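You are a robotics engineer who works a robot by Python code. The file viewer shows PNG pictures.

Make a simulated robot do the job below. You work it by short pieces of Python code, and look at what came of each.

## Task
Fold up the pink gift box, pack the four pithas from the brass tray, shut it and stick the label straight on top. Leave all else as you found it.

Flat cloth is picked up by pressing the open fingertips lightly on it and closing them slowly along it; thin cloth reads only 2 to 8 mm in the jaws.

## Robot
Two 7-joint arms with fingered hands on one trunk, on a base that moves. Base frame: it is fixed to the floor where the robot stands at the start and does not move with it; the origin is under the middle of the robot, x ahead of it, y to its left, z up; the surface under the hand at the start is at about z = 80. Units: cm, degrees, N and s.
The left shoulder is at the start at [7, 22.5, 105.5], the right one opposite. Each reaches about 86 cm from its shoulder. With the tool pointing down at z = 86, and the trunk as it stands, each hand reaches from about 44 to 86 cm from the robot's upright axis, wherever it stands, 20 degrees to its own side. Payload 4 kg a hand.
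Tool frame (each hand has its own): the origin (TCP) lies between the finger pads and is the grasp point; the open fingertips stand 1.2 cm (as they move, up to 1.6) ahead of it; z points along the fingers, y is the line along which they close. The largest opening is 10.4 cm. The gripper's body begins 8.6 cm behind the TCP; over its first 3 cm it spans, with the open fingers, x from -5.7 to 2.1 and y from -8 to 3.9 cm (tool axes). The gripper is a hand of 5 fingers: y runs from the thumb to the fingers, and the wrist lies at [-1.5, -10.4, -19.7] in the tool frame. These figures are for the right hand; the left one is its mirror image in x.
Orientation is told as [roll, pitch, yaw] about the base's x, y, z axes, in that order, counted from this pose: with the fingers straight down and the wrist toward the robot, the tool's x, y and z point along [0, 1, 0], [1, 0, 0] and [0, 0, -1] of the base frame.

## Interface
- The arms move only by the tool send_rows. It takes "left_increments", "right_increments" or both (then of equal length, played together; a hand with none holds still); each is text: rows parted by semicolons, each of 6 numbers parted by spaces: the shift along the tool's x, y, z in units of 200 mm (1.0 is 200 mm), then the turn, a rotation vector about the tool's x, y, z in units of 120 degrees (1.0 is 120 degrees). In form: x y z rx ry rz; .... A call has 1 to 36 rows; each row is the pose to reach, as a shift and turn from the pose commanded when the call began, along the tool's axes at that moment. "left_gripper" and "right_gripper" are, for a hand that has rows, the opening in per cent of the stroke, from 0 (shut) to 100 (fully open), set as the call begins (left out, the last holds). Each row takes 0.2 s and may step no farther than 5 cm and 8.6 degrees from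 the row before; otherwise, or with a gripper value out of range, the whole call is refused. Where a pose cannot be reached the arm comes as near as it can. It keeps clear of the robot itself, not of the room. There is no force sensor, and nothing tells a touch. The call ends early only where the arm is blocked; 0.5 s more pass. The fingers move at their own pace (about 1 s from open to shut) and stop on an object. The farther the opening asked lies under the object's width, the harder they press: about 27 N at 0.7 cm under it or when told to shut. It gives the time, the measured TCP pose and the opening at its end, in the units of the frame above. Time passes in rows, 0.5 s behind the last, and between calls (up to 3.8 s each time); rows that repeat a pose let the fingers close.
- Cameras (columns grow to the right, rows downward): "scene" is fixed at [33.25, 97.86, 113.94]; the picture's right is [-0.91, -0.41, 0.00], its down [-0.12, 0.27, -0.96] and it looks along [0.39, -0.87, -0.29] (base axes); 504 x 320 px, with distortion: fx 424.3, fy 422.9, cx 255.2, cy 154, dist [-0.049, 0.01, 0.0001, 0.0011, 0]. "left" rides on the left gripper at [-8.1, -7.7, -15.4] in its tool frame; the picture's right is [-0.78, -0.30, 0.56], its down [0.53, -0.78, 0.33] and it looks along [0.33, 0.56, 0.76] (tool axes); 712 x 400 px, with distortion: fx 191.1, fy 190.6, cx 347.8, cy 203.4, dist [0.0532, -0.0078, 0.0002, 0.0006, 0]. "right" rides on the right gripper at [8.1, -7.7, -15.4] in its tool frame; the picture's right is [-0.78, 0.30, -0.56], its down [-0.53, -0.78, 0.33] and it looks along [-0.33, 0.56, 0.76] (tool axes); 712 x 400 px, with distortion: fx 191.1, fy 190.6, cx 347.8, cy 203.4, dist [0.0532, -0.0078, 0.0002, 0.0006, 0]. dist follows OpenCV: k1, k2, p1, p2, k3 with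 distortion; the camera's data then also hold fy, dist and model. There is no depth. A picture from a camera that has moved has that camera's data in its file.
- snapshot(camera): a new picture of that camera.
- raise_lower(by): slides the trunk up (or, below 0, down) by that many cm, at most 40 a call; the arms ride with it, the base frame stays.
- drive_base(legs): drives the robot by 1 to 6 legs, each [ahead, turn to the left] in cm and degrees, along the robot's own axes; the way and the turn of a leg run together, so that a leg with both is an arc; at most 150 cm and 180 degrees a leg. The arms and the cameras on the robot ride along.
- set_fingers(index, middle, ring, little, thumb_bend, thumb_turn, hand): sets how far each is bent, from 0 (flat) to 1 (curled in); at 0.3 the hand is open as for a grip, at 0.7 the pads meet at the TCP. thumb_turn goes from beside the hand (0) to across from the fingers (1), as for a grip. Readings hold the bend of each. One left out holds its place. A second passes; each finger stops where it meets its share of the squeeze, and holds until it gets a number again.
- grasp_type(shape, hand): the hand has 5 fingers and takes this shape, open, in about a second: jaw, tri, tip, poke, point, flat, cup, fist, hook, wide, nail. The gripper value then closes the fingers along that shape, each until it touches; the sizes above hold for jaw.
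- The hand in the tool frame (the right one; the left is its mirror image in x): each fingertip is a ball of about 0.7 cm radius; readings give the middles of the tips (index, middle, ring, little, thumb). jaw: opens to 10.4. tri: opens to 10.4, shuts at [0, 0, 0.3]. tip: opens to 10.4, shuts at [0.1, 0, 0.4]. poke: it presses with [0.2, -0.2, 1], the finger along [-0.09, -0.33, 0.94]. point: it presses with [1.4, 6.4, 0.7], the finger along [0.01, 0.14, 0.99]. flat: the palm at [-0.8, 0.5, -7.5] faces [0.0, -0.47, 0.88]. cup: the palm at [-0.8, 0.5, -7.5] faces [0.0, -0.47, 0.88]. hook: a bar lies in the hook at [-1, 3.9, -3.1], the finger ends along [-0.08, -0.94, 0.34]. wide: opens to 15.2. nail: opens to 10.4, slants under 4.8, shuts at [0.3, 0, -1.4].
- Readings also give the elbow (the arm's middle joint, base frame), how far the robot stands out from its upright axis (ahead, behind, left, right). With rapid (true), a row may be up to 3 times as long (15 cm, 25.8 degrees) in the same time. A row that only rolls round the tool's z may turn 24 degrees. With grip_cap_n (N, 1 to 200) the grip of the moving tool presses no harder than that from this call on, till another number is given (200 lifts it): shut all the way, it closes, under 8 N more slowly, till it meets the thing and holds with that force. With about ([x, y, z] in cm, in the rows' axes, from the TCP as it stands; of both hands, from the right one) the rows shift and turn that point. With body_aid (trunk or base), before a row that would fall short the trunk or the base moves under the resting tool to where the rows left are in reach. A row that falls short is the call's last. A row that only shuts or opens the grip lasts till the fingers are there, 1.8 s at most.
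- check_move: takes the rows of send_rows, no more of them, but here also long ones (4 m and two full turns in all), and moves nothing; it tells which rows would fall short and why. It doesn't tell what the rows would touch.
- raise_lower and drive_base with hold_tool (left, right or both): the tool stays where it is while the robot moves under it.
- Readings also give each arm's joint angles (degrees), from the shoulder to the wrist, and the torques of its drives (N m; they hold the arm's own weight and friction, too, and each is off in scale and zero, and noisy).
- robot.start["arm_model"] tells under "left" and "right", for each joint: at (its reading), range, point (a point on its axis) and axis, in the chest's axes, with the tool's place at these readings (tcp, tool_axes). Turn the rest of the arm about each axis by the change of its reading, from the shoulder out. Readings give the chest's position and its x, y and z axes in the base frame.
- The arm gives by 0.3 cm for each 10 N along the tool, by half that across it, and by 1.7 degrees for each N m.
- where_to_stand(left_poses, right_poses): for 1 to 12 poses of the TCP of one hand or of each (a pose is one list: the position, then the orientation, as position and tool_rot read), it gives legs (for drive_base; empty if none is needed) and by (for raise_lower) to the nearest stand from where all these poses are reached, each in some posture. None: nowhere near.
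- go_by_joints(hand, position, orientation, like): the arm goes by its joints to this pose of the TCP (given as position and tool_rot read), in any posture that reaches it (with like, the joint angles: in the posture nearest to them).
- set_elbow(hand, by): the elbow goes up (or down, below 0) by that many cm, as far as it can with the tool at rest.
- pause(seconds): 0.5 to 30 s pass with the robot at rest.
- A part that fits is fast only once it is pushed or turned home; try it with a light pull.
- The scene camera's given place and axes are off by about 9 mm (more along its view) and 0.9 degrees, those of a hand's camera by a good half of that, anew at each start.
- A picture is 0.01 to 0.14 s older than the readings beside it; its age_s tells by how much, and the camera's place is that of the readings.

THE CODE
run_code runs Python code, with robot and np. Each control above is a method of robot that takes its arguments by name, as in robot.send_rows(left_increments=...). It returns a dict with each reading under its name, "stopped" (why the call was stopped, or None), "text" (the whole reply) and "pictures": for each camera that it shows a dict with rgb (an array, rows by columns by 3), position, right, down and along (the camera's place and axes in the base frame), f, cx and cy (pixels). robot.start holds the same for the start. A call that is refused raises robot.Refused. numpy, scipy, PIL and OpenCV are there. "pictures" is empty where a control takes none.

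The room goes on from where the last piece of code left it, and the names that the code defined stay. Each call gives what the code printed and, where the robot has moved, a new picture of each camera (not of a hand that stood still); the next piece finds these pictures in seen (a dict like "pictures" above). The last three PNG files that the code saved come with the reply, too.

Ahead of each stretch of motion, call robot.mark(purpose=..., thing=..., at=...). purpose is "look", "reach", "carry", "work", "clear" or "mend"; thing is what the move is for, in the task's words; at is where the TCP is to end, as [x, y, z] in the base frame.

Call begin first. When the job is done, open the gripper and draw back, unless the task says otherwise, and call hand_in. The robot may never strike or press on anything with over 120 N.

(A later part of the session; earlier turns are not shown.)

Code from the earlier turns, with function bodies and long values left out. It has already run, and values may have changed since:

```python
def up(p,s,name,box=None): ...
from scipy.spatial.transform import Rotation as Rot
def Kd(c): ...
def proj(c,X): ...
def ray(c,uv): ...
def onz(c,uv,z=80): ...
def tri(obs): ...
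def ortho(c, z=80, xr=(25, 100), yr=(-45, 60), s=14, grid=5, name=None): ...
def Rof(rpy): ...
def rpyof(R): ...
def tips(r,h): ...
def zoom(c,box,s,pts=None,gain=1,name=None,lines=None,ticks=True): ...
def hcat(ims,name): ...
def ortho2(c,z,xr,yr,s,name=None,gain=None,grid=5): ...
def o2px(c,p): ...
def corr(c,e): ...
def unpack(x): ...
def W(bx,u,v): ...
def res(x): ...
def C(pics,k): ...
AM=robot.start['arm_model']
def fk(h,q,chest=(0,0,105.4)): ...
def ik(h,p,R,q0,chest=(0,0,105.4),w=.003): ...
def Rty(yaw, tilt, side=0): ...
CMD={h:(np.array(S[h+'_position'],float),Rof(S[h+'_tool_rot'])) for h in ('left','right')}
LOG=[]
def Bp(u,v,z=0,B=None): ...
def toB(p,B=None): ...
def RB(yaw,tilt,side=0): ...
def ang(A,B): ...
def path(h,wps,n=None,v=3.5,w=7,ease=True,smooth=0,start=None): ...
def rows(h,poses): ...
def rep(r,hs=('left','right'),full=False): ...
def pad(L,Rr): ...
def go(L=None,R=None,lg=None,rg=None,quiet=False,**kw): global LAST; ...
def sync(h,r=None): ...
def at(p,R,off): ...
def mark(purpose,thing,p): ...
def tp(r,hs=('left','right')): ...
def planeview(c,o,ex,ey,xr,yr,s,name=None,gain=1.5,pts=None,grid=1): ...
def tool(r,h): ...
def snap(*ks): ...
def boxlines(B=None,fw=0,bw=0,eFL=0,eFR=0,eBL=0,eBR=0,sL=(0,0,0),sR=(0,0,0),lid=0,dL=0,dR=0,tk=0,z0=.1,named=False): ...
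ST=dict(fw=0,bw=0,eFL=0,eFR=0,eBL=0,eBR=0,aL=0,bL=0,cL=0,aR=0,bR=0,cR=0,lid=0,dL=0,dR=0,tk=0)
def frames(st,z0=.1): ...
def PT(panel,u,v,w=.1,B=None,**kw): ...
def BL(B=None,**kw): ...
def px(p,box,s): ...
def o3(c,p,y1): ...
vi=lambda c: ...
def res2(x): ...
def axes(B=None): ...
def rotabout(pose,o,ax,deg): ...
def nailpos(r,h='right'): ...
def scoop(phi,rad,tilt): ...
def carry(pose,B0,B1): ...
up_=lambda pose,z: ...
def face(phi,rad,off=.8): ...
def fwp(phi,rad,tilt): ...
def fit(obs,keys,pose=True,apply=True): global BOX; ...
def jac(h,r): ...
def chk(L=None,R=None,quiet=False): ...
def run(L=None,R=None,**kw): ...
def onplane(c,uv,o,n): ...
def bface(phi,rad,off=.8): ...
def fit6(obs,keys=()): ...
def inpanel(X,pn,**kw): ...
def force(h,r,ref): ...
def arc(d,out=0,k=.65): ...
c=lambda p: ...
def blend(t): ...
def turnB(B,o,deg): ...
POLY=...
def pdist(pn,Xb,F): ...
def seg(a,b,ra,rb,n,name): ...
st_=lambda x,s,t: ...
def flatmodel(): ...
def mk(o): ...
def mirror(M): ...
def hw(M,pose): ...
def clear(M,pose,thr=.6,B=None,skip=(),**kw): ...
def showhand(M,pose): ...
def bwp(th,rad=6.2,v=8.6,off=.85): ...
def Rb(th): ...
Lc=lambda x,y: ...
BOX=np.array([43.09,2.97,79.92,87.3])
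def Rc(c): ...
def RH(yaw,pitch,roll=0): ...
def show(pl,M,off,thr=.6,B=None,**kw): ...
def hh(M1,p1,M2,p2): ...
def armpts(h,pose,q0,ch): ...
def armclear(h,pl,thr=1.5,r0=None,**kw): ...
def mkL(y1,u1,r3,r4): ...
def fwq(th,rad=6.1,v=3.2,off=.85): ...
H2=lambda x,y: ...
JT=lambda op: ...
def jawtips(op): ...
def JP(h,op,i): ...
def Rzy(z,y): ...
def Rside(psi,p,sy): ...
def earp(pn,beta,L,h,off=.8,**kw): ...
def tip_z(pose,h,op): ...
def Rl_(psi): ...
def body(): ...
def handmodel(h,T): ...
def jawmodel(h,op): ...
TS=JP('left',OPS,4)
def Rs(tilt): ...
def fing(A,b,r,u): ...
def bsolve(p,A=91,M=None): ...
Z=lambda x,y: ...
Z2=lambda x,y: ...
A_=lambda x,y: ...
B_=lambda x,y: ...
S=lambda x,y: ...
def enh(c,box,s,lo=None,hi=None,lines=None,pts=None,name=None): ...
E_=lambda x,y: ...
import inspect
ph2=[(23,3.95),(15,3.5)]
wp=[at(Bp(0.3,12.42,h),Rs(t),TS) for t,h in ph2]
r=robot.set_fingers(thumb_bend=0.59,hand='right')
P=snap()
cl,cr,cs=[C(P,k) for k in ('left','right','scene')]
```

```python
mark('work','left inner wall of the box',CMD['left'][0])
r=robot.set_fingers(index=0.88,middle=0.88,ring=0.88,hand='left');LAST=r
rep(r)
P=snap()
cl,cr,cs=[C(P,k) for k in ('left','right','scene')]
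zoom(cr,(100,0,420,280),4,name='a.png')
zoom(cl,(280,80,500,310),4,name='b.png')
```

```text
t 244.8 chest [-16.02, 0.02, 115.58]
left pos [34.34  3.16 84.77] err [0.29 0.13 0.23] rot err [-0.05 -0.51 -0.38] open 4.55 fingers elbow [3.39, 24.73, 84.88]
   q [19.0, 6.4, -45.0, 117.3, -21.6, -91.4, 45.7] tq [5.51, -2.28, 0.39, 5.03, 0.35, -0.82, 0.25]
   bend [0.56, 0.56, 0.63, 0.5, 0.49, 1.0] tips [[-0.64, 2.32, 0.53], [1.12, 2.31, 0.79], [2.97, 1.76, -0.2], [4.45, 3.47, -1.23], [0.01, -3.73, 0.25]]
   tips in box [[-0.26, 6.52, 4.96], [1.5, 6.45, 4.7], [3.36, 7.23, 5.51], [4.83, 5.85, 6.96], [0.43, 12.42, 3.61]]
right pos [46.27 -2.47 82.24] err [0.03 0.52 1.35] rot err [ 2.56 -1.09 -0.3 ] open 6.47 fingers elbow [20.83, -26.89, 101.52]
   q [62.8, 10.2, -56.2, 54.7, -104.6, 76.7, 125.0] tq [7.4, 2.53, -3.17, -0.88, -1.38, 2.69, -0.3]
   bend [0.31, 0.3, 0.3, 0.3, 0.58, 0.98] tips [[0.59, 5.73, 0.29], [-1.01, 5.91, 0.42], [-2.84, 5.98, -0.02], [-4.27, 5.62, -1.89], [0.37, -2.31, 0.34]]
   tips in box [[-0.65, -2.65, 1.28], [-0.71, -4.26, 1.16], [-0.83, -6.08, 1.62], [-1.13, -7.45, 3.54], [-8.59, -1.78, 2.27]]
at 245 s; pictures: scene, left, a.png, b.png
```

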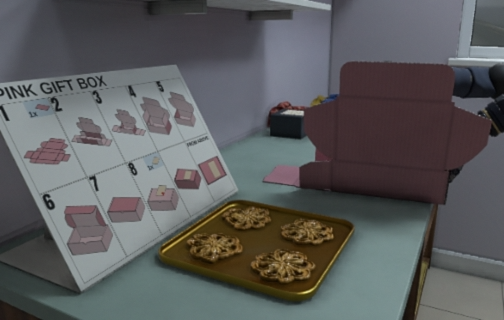

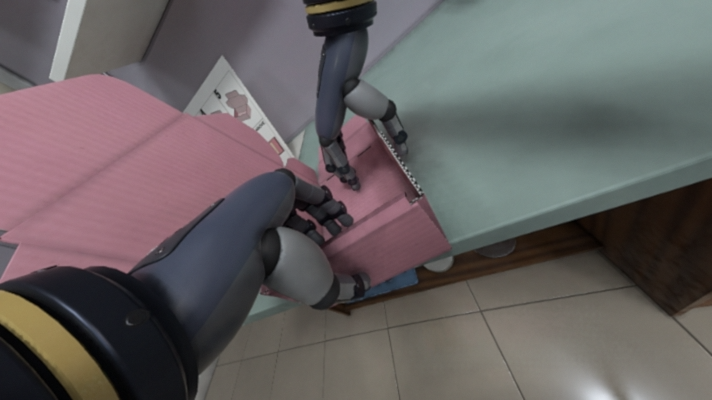

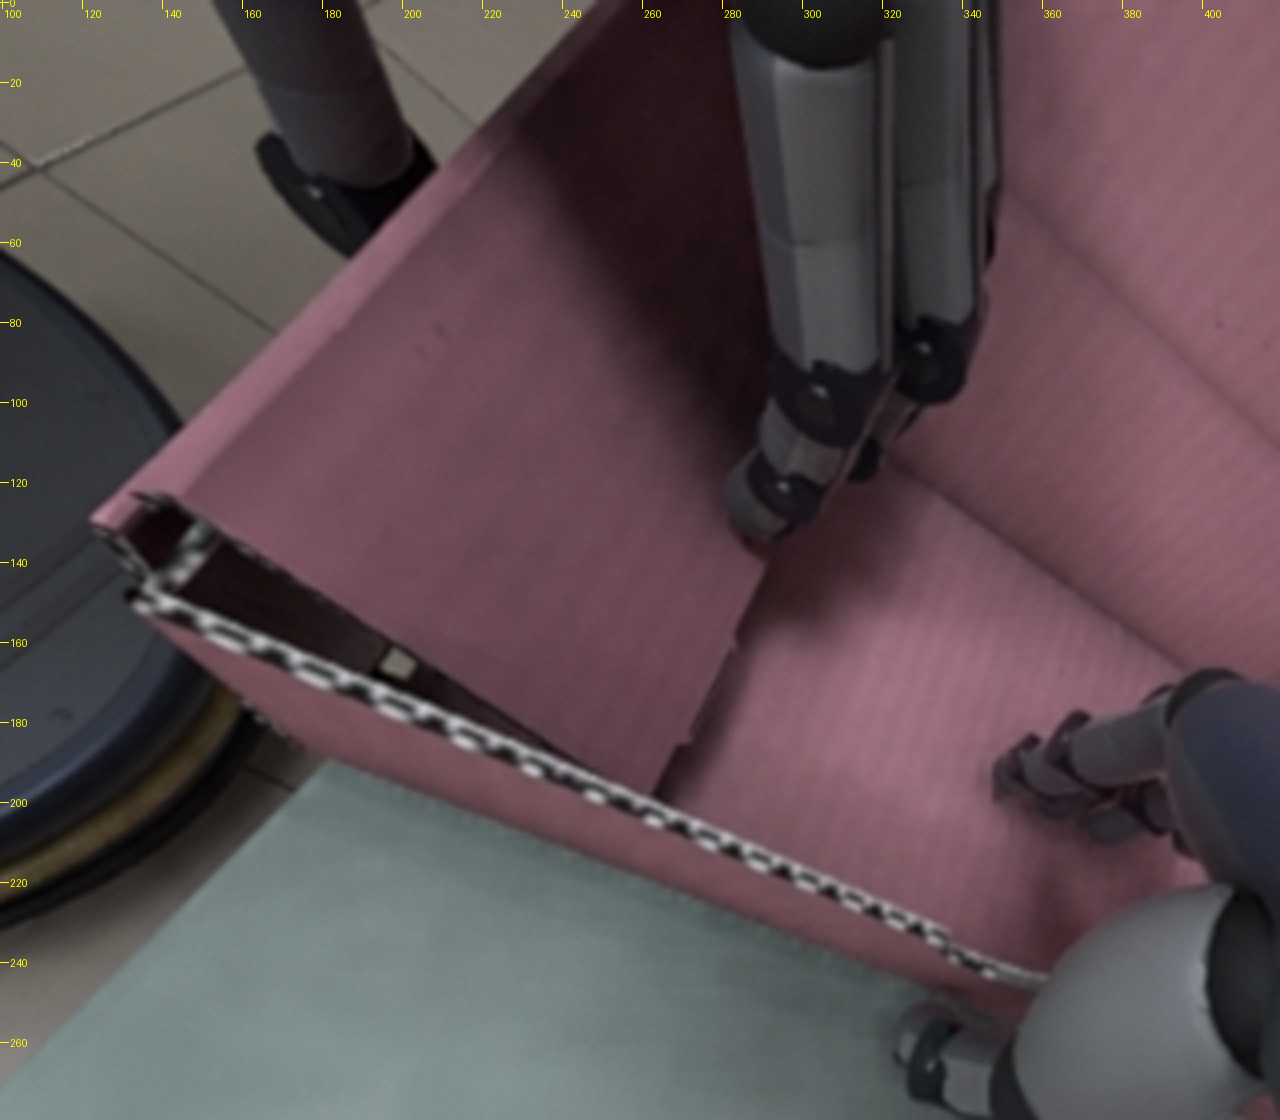

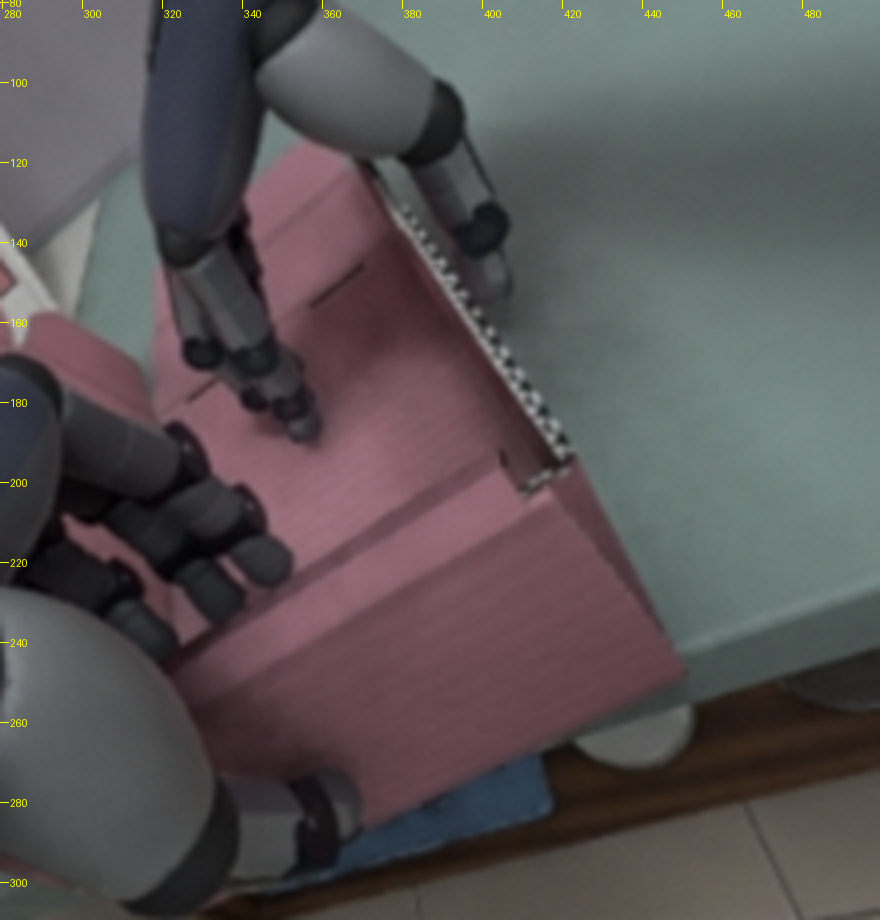

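```python
def jac(h,r):
    q=np.array(r[h+'_joint angles'],float)
    p0,R0=fk(h,q)[:2]
    J=np.zeros((6,7))
    for i in range(7):
        d=q.copy();d[i]+=.1
        p,R=fk(h,d)[:2]
        J[:3,i]=(p-p0)/100/np.radians(.1);J[3:,i]=Rot.from_matrix(R@R0.T).as_rotvec()/np.radians(.1)
    return J
def wrench(h,r1,r0):
    J=jac(h,r1);dt=np.array(r1[h+'_joint torques'])-np.array(r0[h+'_joint torques'])
    w=np.linalg.lstsq(J.T,dt,rcond=None)[0]
    return w
try: print('force the left hand puts on the box', wrench('left',LAST,LOG[-1]))
except Exception as e: print(e)
enh(cr,(110,105,190,165),14,name='a.png')
enh(cl,(385,175,445,225),16,name='b.png')
```

```text
force the left hand puts on the box [-8.12  5.78 -0.74 -0.6  -0.58 -0.68]
at 245 s; pictures: a.png, b.png
```

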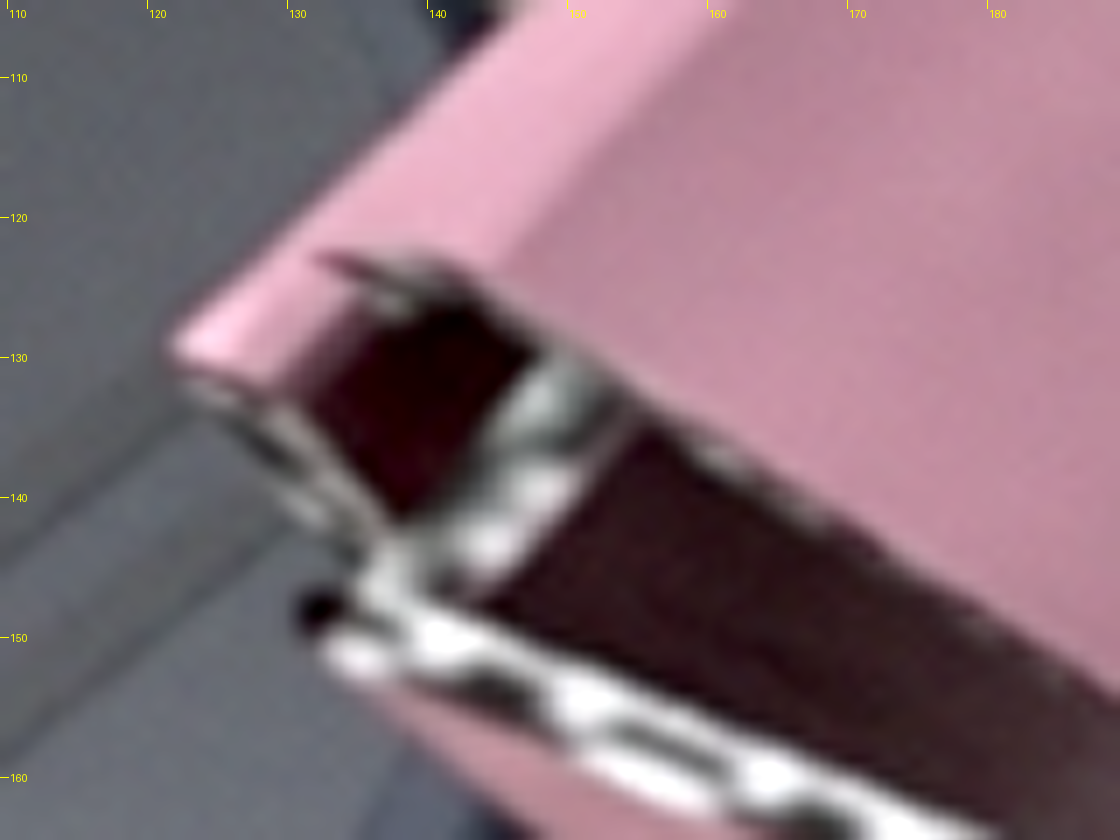

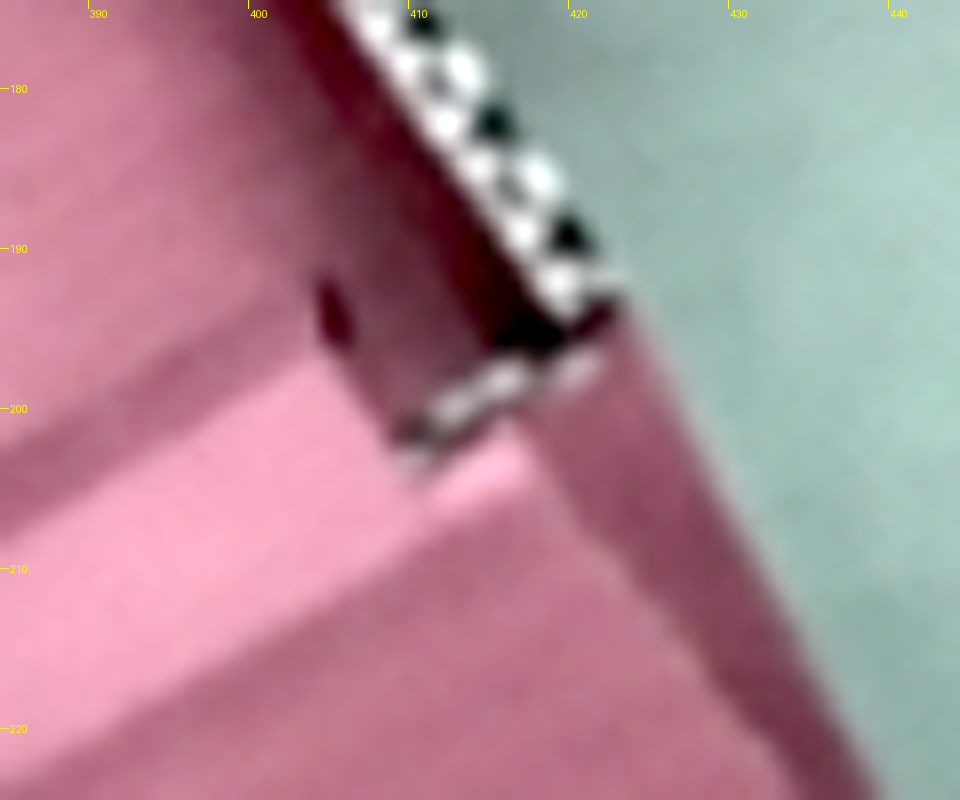

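```python
print(LAST['text'])
print([ (i,x['time_s']) for i,x in enumerate(LOG) if 'cap' in x['text']])
for x in LOG[-5:]+[LAST]: print(x['time_s'],x['chest position'],x['left_position'],x['left_joint torques'])
enh(cr,(180,0,340,120),8,name='a.png',lo=10,hi=150)
enh(cl,(230,170,400,330),7,name='b.png')
enh(cs,(400,130,504,215),10,name='c.png')
```

```text
time_s: 244.8
left_position: [34.34, 3.16, 84.77]
left_tool_rot: [-0.1, -15.5, 5.0]
left_opening: 4.55
left_shape: fingers
left_bend: [0.56, 0.56, 0.63, 0.5, 0.49, 1.0]
left_fingertips: [[-0.64, 2.32, 0.53], [1.12, 2.31, 0.79], [2.97, 1.76, -0.2], [4.45, 3.47, -1.23], [0.01, -3.73, 0.25]]
left_joint angles: [19.0, 6.4, -45.0, 117.3, -21.6, -91.4, 45.7]
left_joint torques: [5.51, -2.28, 0.39, 5.03, 0.35, -0.82, 0.25]
left_elbow: [3.39, 24.73, 84.88]
right_position: [46.27, -2.47, 82.24]
right_tool_rot: [-1.0, 7.4, 87.5]
right_opening: 6.47
right_shape: fingers
right_bend: [0.31, 0.3, 0.3, 0.3, 0.58, 0.98]
right_fingertips: [[0.59, 5.73, 0.29], [-1.01, 5.91, 0.42], [-2.84, 5.98, -0.02], [-4.27, 5.62, -1.89], [0.37, -2.31, 0.34]]
right_joint angles: [62.8, 10.2, -56.2, 54.7, -104.6, 76.7, 125.0]
right_joint torques: [7.4, 2.53, -3.17, -0.88, -1.38, 2.69, -0.3]
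right_elbow: [20.83, -26.89, 101.52]
trunk travel left (down, up): [-65.0, 29.0]
robot x, y, heading: [-15.76, -0.24, 0.1]
stands out: [68.3, 27.0, 32.3, 34.8]
chest position: [-16.02, 0.02, 115.58]
chest axes: [[1.0, -0.0001, 0.0013], [0.0001, 1.0, 0.0001], [-0.0013, -0.0001, 1.0]]
[]
223.5 [-16.1, -0.13, 115.57] [35.61, 10.09, 85.0] [5.22, -1.86, 0.86, 7.29, -0.92, 0.56, 0.15]
234.4 [-16.11, -0.09, 115.5] [18.23, 9.01, 72.45] [-0.23, -0.97, -1.62, 6.71, -1.07, -0.15, 0.18]
238.5 [-16.11, 0.08, 115.53] [33.16, 2.92, 87.64] [4.88, -2.41, 1.37, 5.78, -0.63, 0.41, 0.26]
240.2 [-15.95, -0.03, 115.46] [33.81, 3.13, 86.54] [5.94, -2.93, 1.52, 3.86, 0.02, -0.03, 0.17]
241.9 [-15.9, -0.01, 115.5] [34.13, 3.15, 84.66] [7.58, -3.79, 1.02, 4.32, -0.11, 0.14, 0.22]
244.8 [-16.02, 0.02, 115.58] [34.34, 3.16, 84.77] [5.51, -2.28, 0.39, 5.03, 0.35, -0.82, 0.25]
at 245 s; pictures: a.png, b.png, c.png
```

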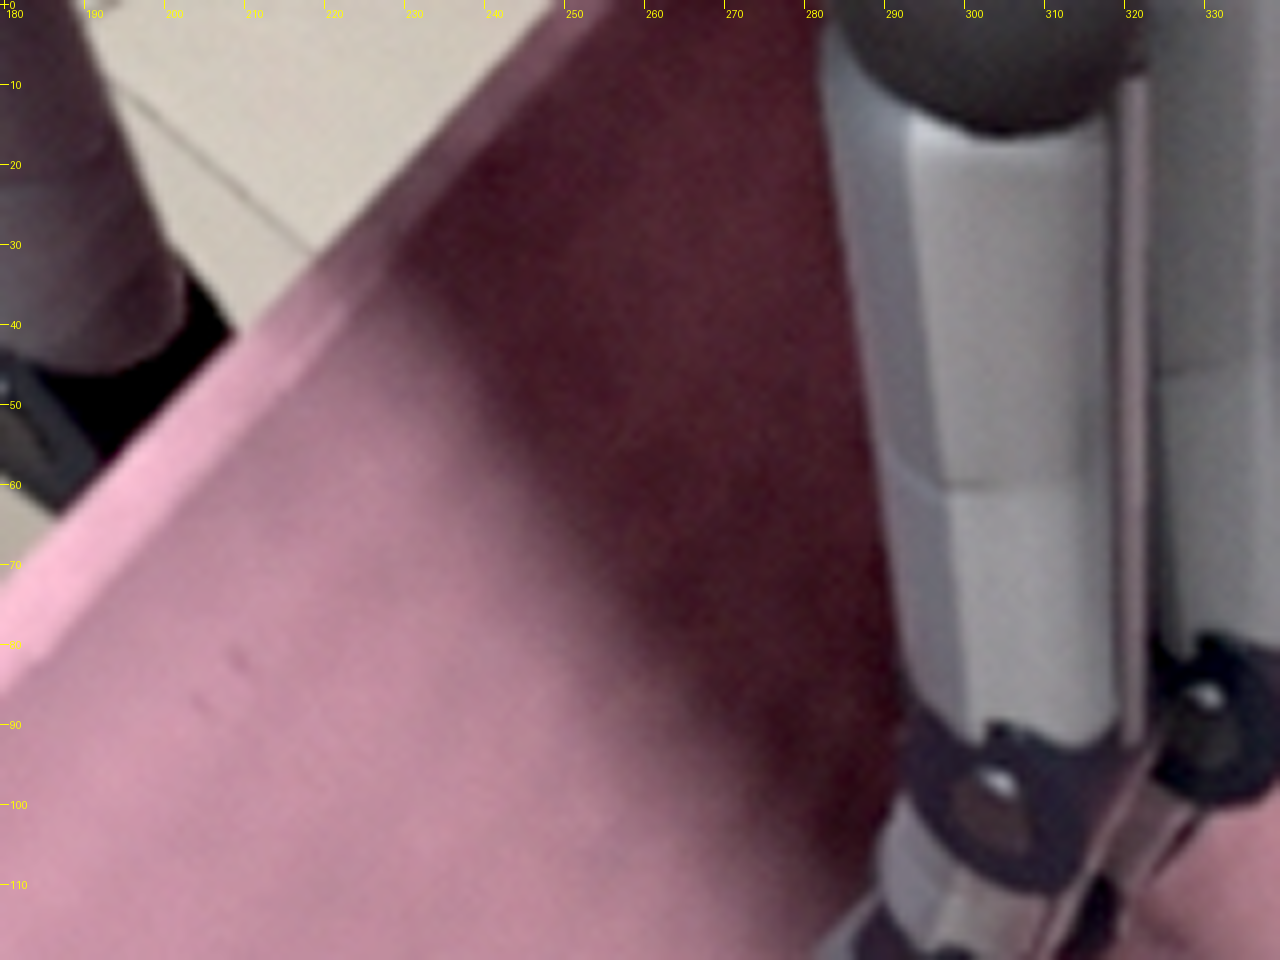

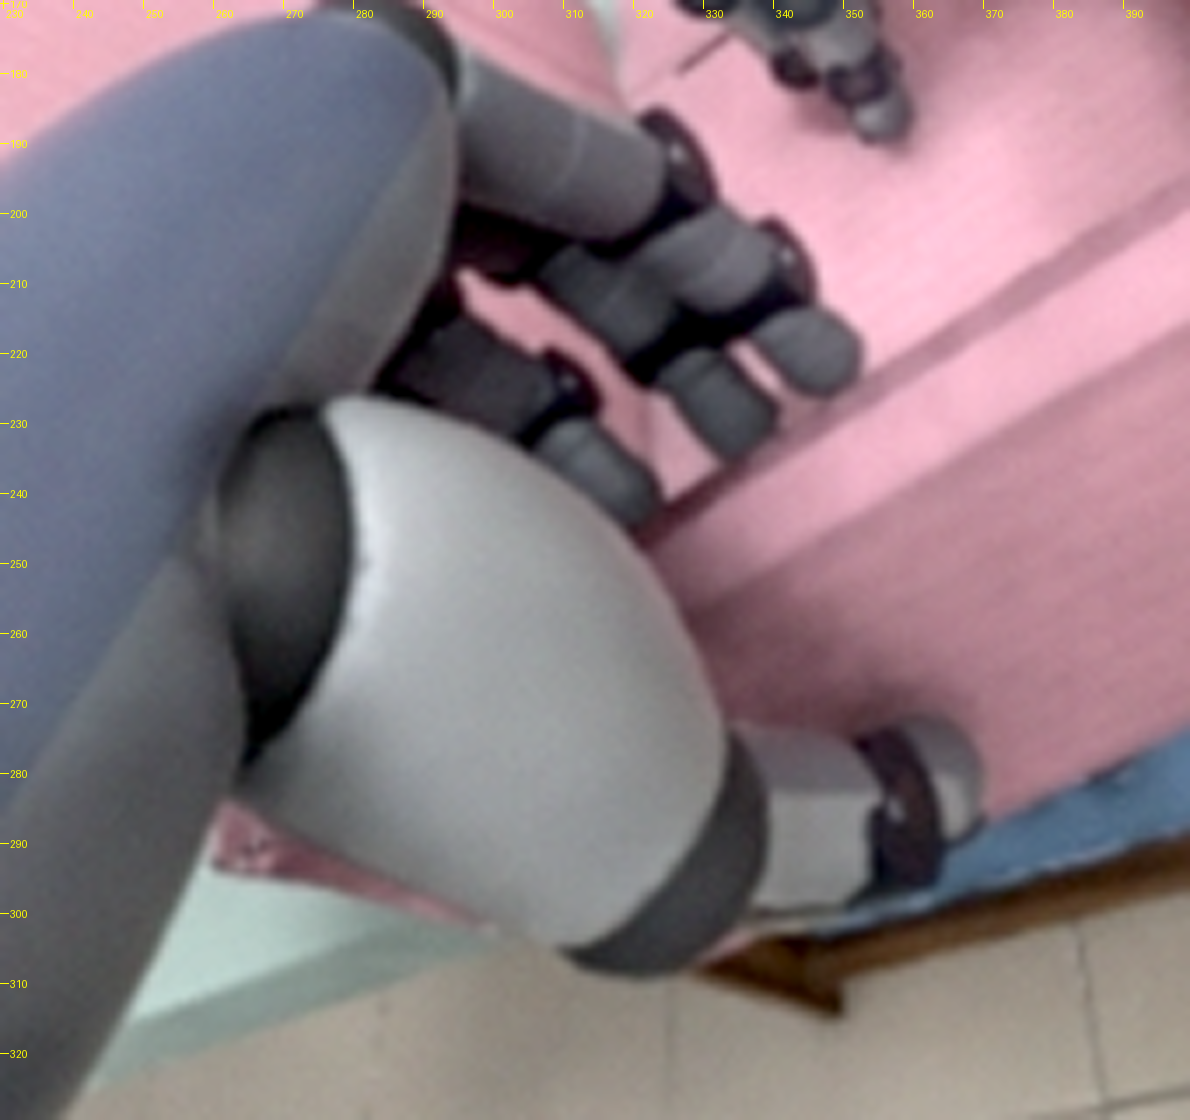

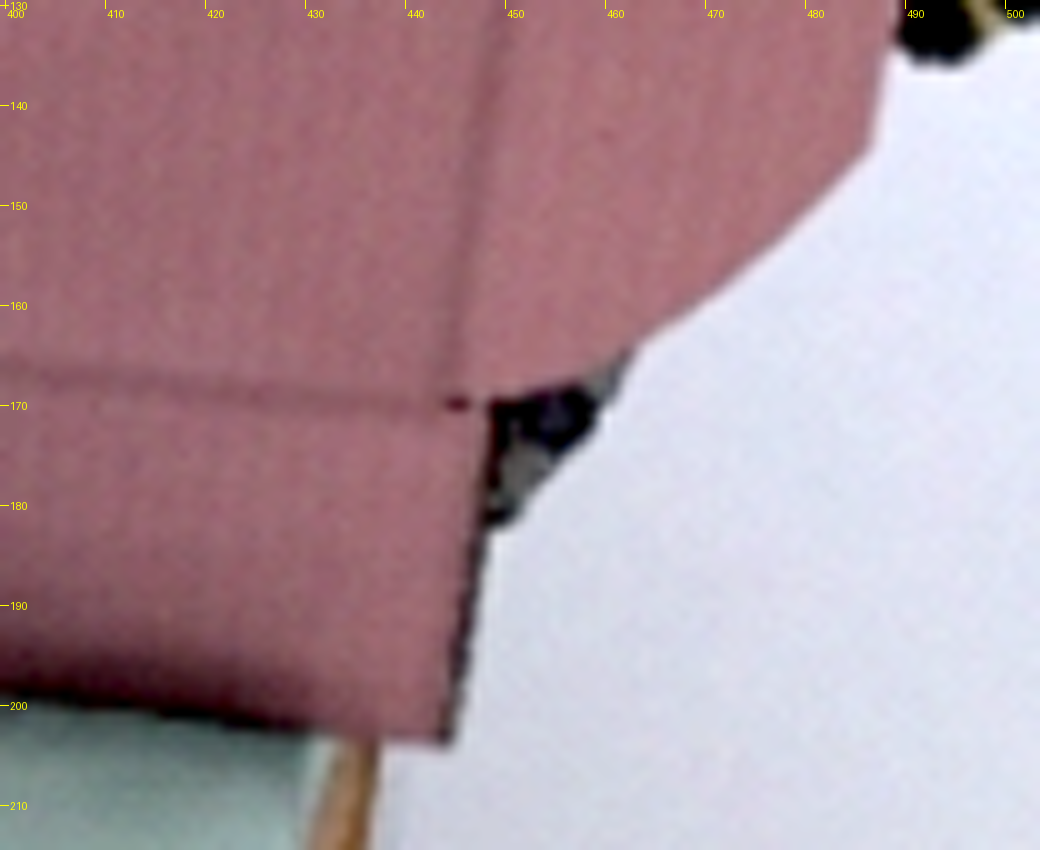

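```python
import linecache,re
fn=inspect.getsourcefile(wrench) or wrench.__code__.co_filename
print(fn)
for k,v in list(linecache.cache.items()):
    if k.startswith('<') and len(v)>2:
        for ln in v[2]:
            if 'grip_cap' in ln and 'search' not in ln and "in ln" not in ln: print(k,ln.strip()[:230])
```

```text
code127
at 245 s; pictures: none, as the robot has not moved
```

```python
LOG.append(LAST);P0=P
r=robot.set_fingers(index=0.88,middle=0.88,ring=0.88,hand='left');LAST=r
rep(r);print(wrench('left',LAST,LOG[-2]))
P=snap()
cl,cr,cs=[C(P,k) for k in ('left','right','scene')]
zoom(cr,(100,0,420,280),4,name='a.png')
zoom(cl,(280,80,500,310),4,name='b.png')
```

```text
t 245.9 chest [-16.07, 0.04, 115.59]
left pos [34.35  3.37 84.96] err [0.3  0.34 0.42] rot err [ 0.07 -0.7   0.34] open 3.9 fingers elbow [3.31, 24.85, 85.03]
   q [19.2, 6.3, -45.0, 117.3, -22.0, -91.7, 45.9] tq [3.31, -3.84, -1.41, 3.66, 1.18, -1.2, 0.16]
   bend [0.65, 0.61, 0.69, 0.5, 0.48, 0.99] tips [[-1.01, 1.36, 0.45], [1.06, 1.73, 0.75], [2.7, 1.18, -0.32], [4.34, 3.65, -1.23], [-0.09, -4.0, 0.25]]
   tips in box [[-0.4, 7.43, 4.97], [1.68, 7.0, 4.79], [3.31, 7.83, 5.67], [4.96, 5.71, 7.21], [0.49, 12.65, 3.72]]
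right pos [46.25 -2.42 82.21] err [0.01 0.57 1.32] rot err [ 2.56 -1.09 -0.1 ] open 6.47 fingers elbow [20.83, -26.89, 101.52]
   q [62.8, 10.1, -56.2, 54.7, -104.6, 76.8, 124.9] tq [8.08, 2.49, -2.73, -1.28, -1.66, 2.2, -0.31]
   bend [0.31, 0.3, 0.3, 0.3, 0.58, 0.98] tips [[0.59, 5.73, 0.29], [-0.87, 5.9, 0.45], [-2.84, 5.98, -0.02], [-4.27, 5.62, -1.89], [0.37, -2.31, 0.34]]
   tips in box [[-0.6, -2.61, 1.25], [-0.64, -4.08, 1.1], [-0.76, -6.05, 1.59], [-1.06, -7.42, 3.51], [-8.54, -1.77, 2.24]]
[-9.01 -0.59 -4.02  0.01 -0.22  0.11]
at 246 s; pictures: scene, left, a.png, b.png
```

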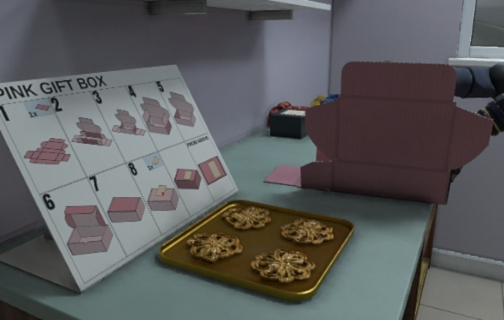

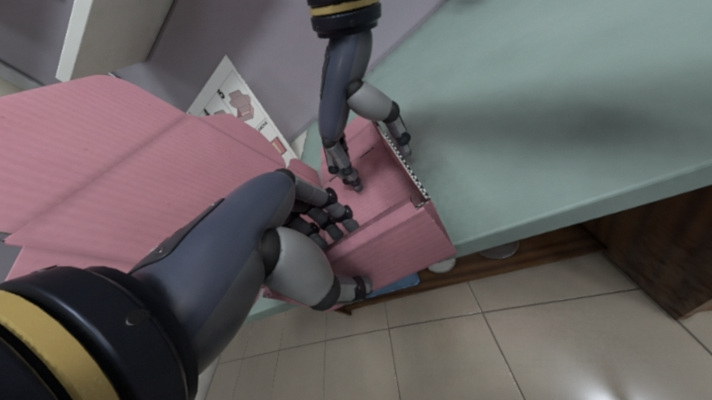

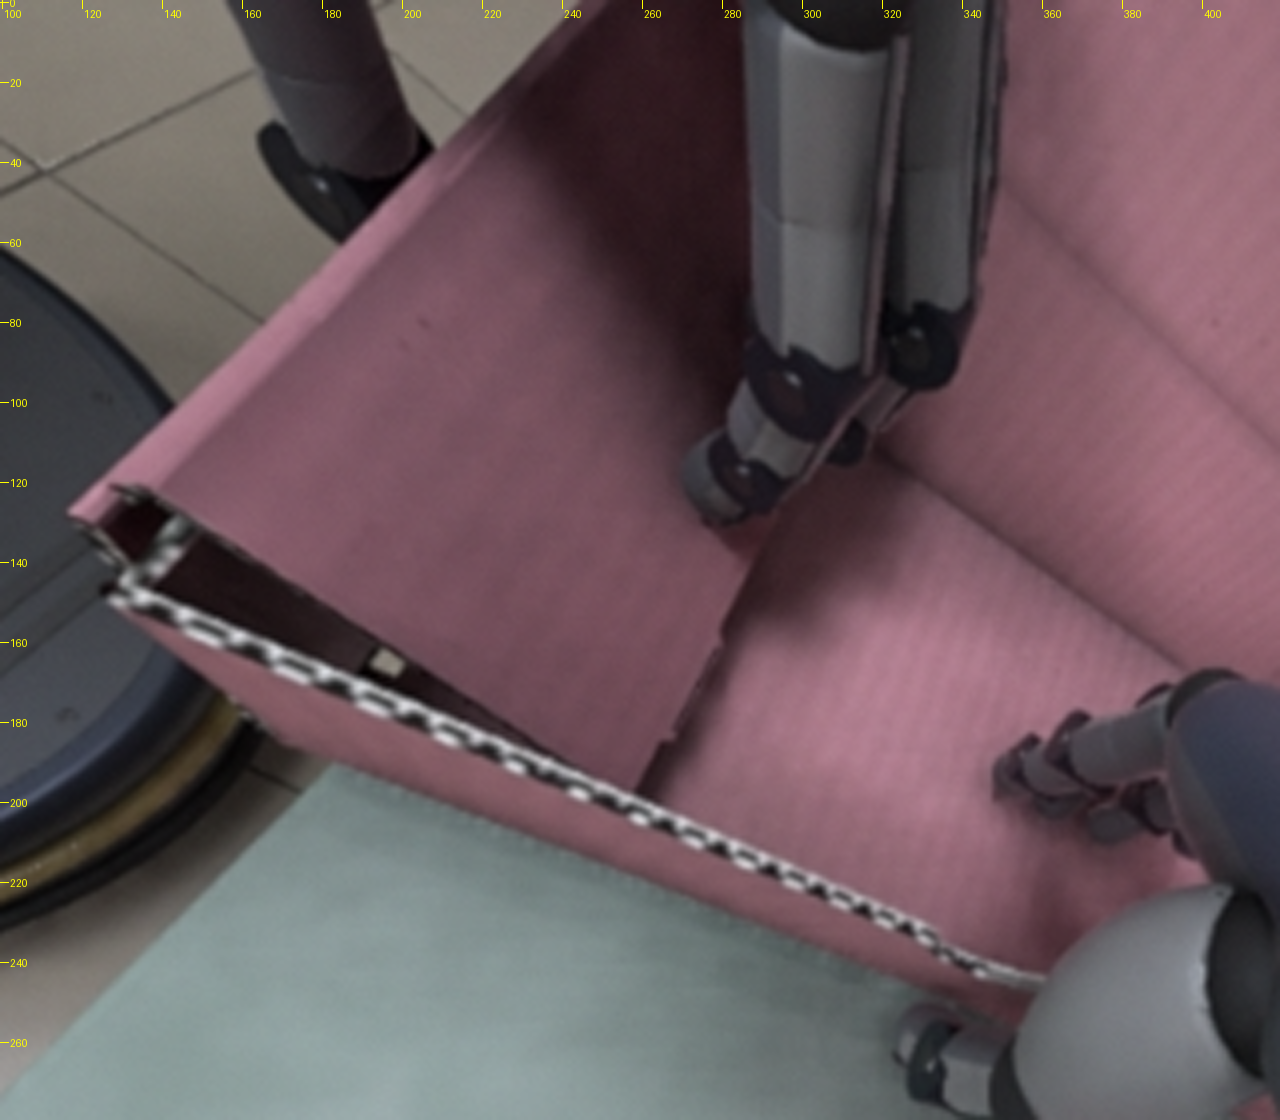

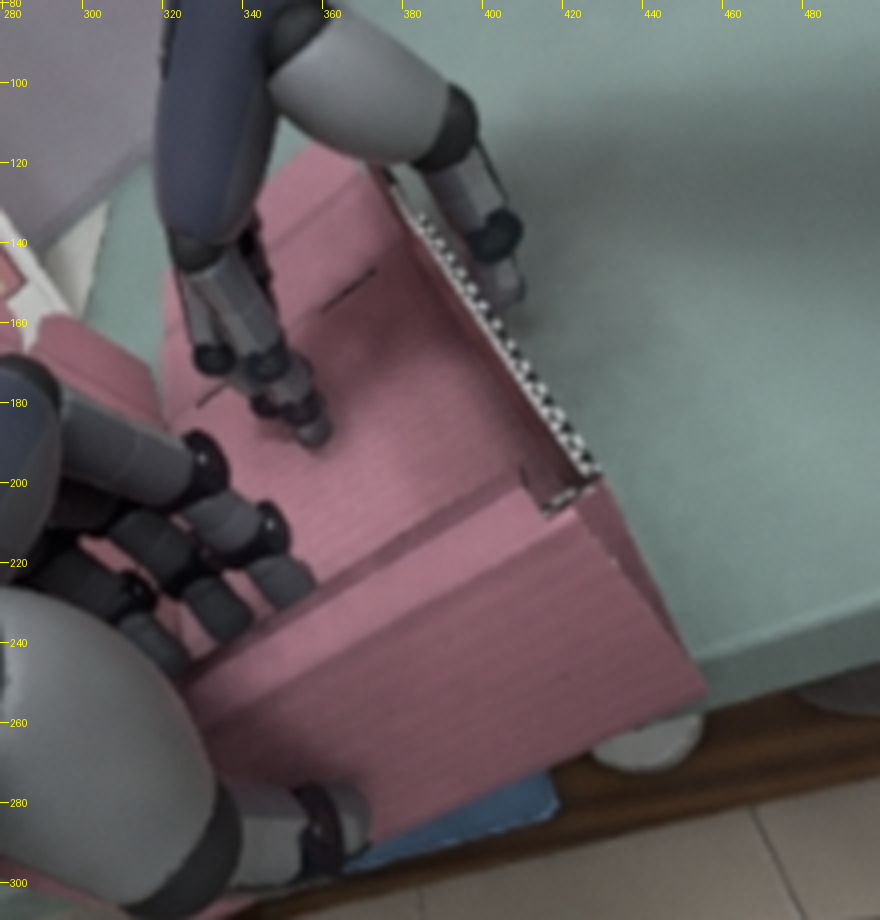

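```python
LOG.append(LAST)
enh(cr,(105,105,185,165),14,name='a.png')
enh(cl,(390,180,450,230),16,name='b.png')
enh(cr,(160,0,270,100),10,name='c.png',lo=20,hi=190)
```

```text
at 246 s; pictures: a.png, b.png, c.png
```

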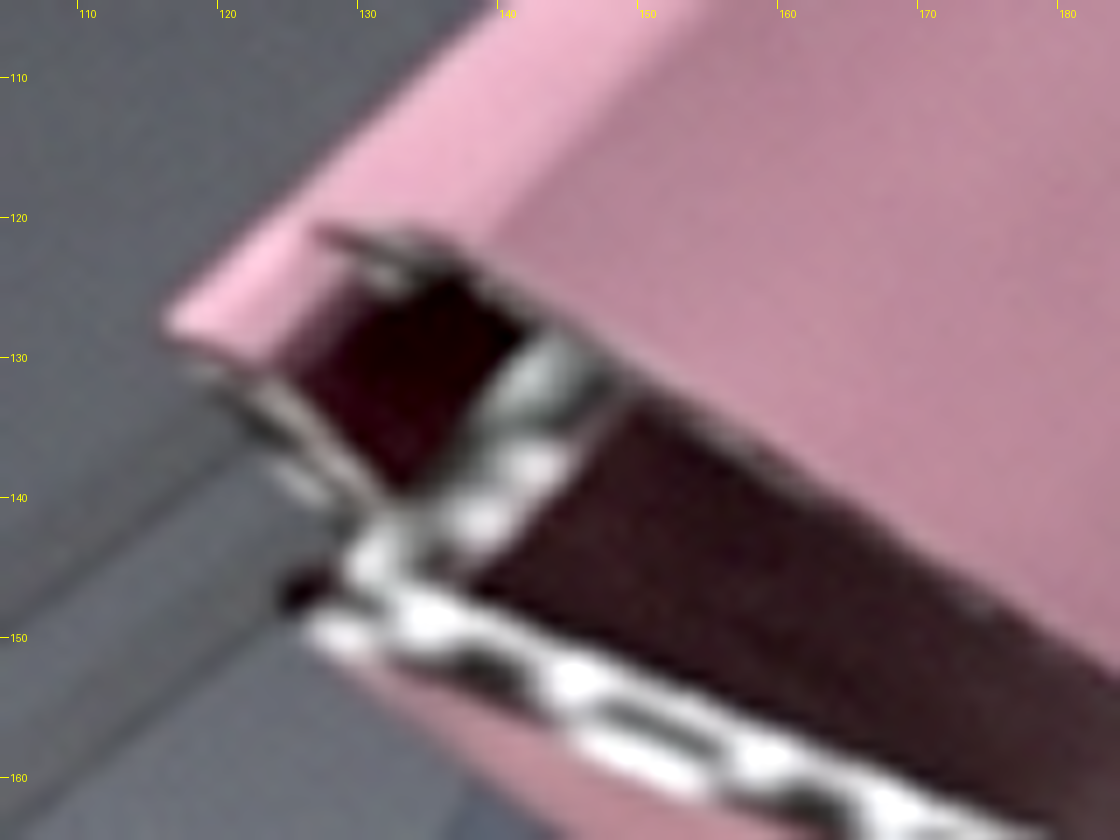

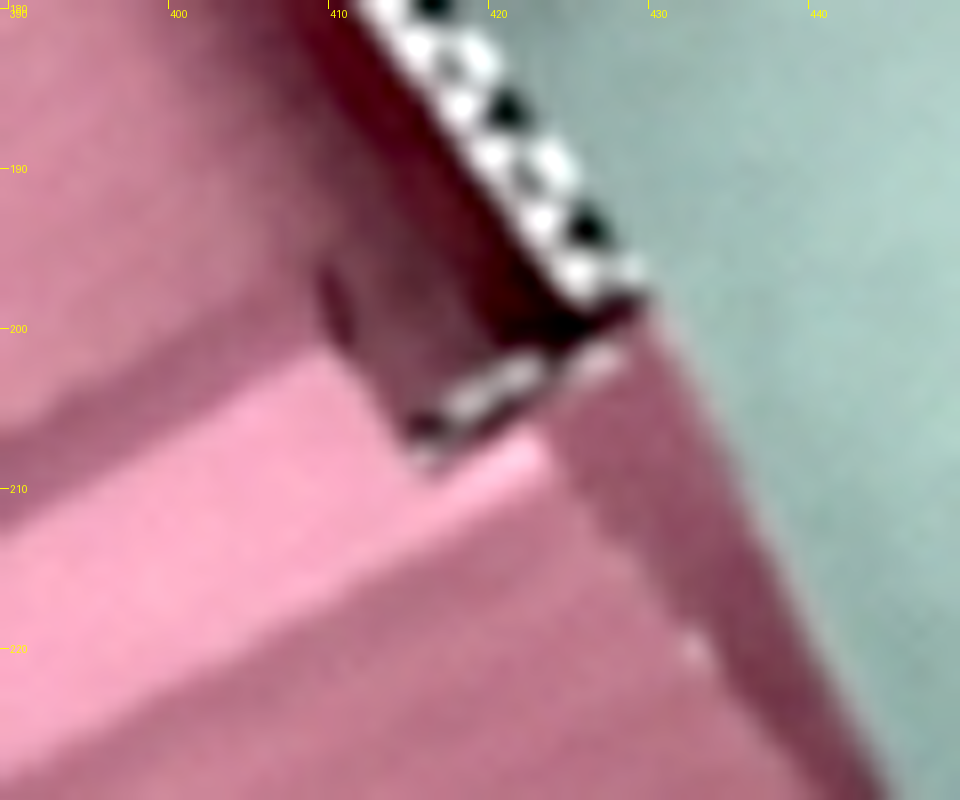

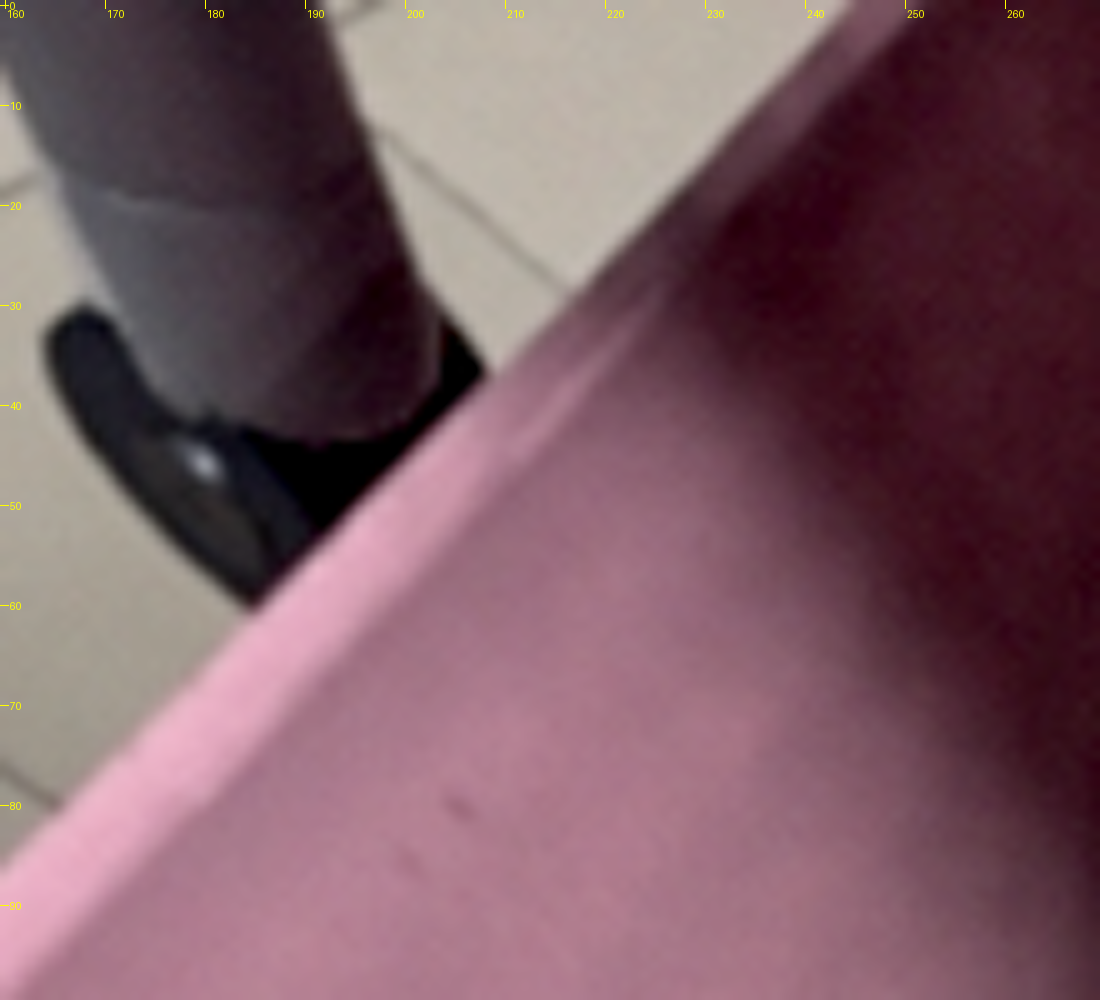

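```python
for nm,a,b in [('ow top outer corner',(116.3,127.5),(423.5,209.5)),('strip start',(127,121),(416.2,209)),('C end',(138,122),(409.8,201)),('fw top outer corner',(125,147),(430,198)),('iw corner',(256,201),(409.7,196))]:
    X,res=tri([(cr,a),(cl,b)]);print(nm,np.round(toB(X),2),np.round(res,1))
for nm,uv in [('sl0',(211,46)),('sl1',(226,28)),('bump',(180,79)),('C',(138,122)),('C2',(250,2))]:
    print(nm,np.round(toB(onz(cr,uv,79.92+8.0)),2))
print('cam r',toB(cr['position']),'cam l',toB(cl['position']))
# section of plane u=-6.6
n=Bp(1,0)-Bp(0,0)
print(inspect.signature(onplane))
```

```text
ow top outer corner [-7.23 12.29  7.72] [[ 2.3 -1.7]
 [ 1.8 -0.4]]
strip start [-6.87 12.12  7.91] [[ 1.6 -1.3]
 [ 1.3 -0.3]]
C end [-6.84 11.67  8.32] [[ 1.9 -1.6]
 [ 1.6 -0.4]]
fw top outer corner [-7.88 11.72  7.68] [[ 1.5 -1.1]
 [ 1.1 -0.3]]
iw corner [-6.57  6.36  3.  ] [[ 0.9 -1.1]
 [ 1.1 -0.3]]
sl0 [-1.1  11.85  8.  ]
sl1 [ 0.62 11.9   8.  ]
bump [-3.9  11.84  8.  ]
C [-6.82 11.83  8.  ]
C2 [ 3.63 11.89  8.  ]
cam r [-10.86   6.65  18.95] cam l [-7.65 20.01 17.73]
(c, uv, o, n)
at 246 s; pictures: none, as the robot has not moved
```

```python
print(POLY['dR'],POLY['eBR'],POLY['eFR'],POLY['lid'],POLY['tk'])
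BOX[:2]=Bp(0,.4)[:2]
ST.update(aL=88,bL=50,cL=87,fw=86,eFL=88,eBL=88)
zoom(cs,(250,50,504,215),5,name='a.png',lines=BL(),gain=1.8)
zoom(cr,(330,0,712,260),3.5,name='b.png',lines=BL())
zoom(cl,(0,60,480,340),3,name='c.png',lines=BL())
print([ (AM['left']['range'][i]) for i in range(7)],[ (AM['right']['range'][i]) for i in range(7)])
```

```text
[(15, -10.55), (15.5, -12.4), (17.5, -14.7), (21, -17.1), (26.5, -17.1), (28.5, -10.55)] [(7.45, -11.28), (7.45, -18.05), (13, -18.05), (14.6, -15.8), (14.7, -11.28)] [(-7.45, -11.28), (-7.45, -18.05), (-13, -18.05), (-14.6, -15.8), (-14.7, -11.28)] [(14.74, -10.55), (28.8, -10.55), (28.8, 10.55), (14.74, 10.55)] [(28.8, -10.4), (34.5, -10.4), (35.8, -9), (35.8, 9), (34.5, 10.4), (28.8, 10.4)]
[[-66.0, 170.0], [-23.0, 147.0], [-147.0, 147.0], [2.0, 144.0], [-164.0, 164.0], [-115.0, 115.0], [-172.0, 172.0]] [[-66.0, 170.0], [-23.0, 147.0], [-147.0, 147.0], [2.0, 144.0], [-164.0, 164.0], [-115.0, 115.0], [-172.0, 172.0]]
at 246 s; pictures: a.png, b.png, c.png
```

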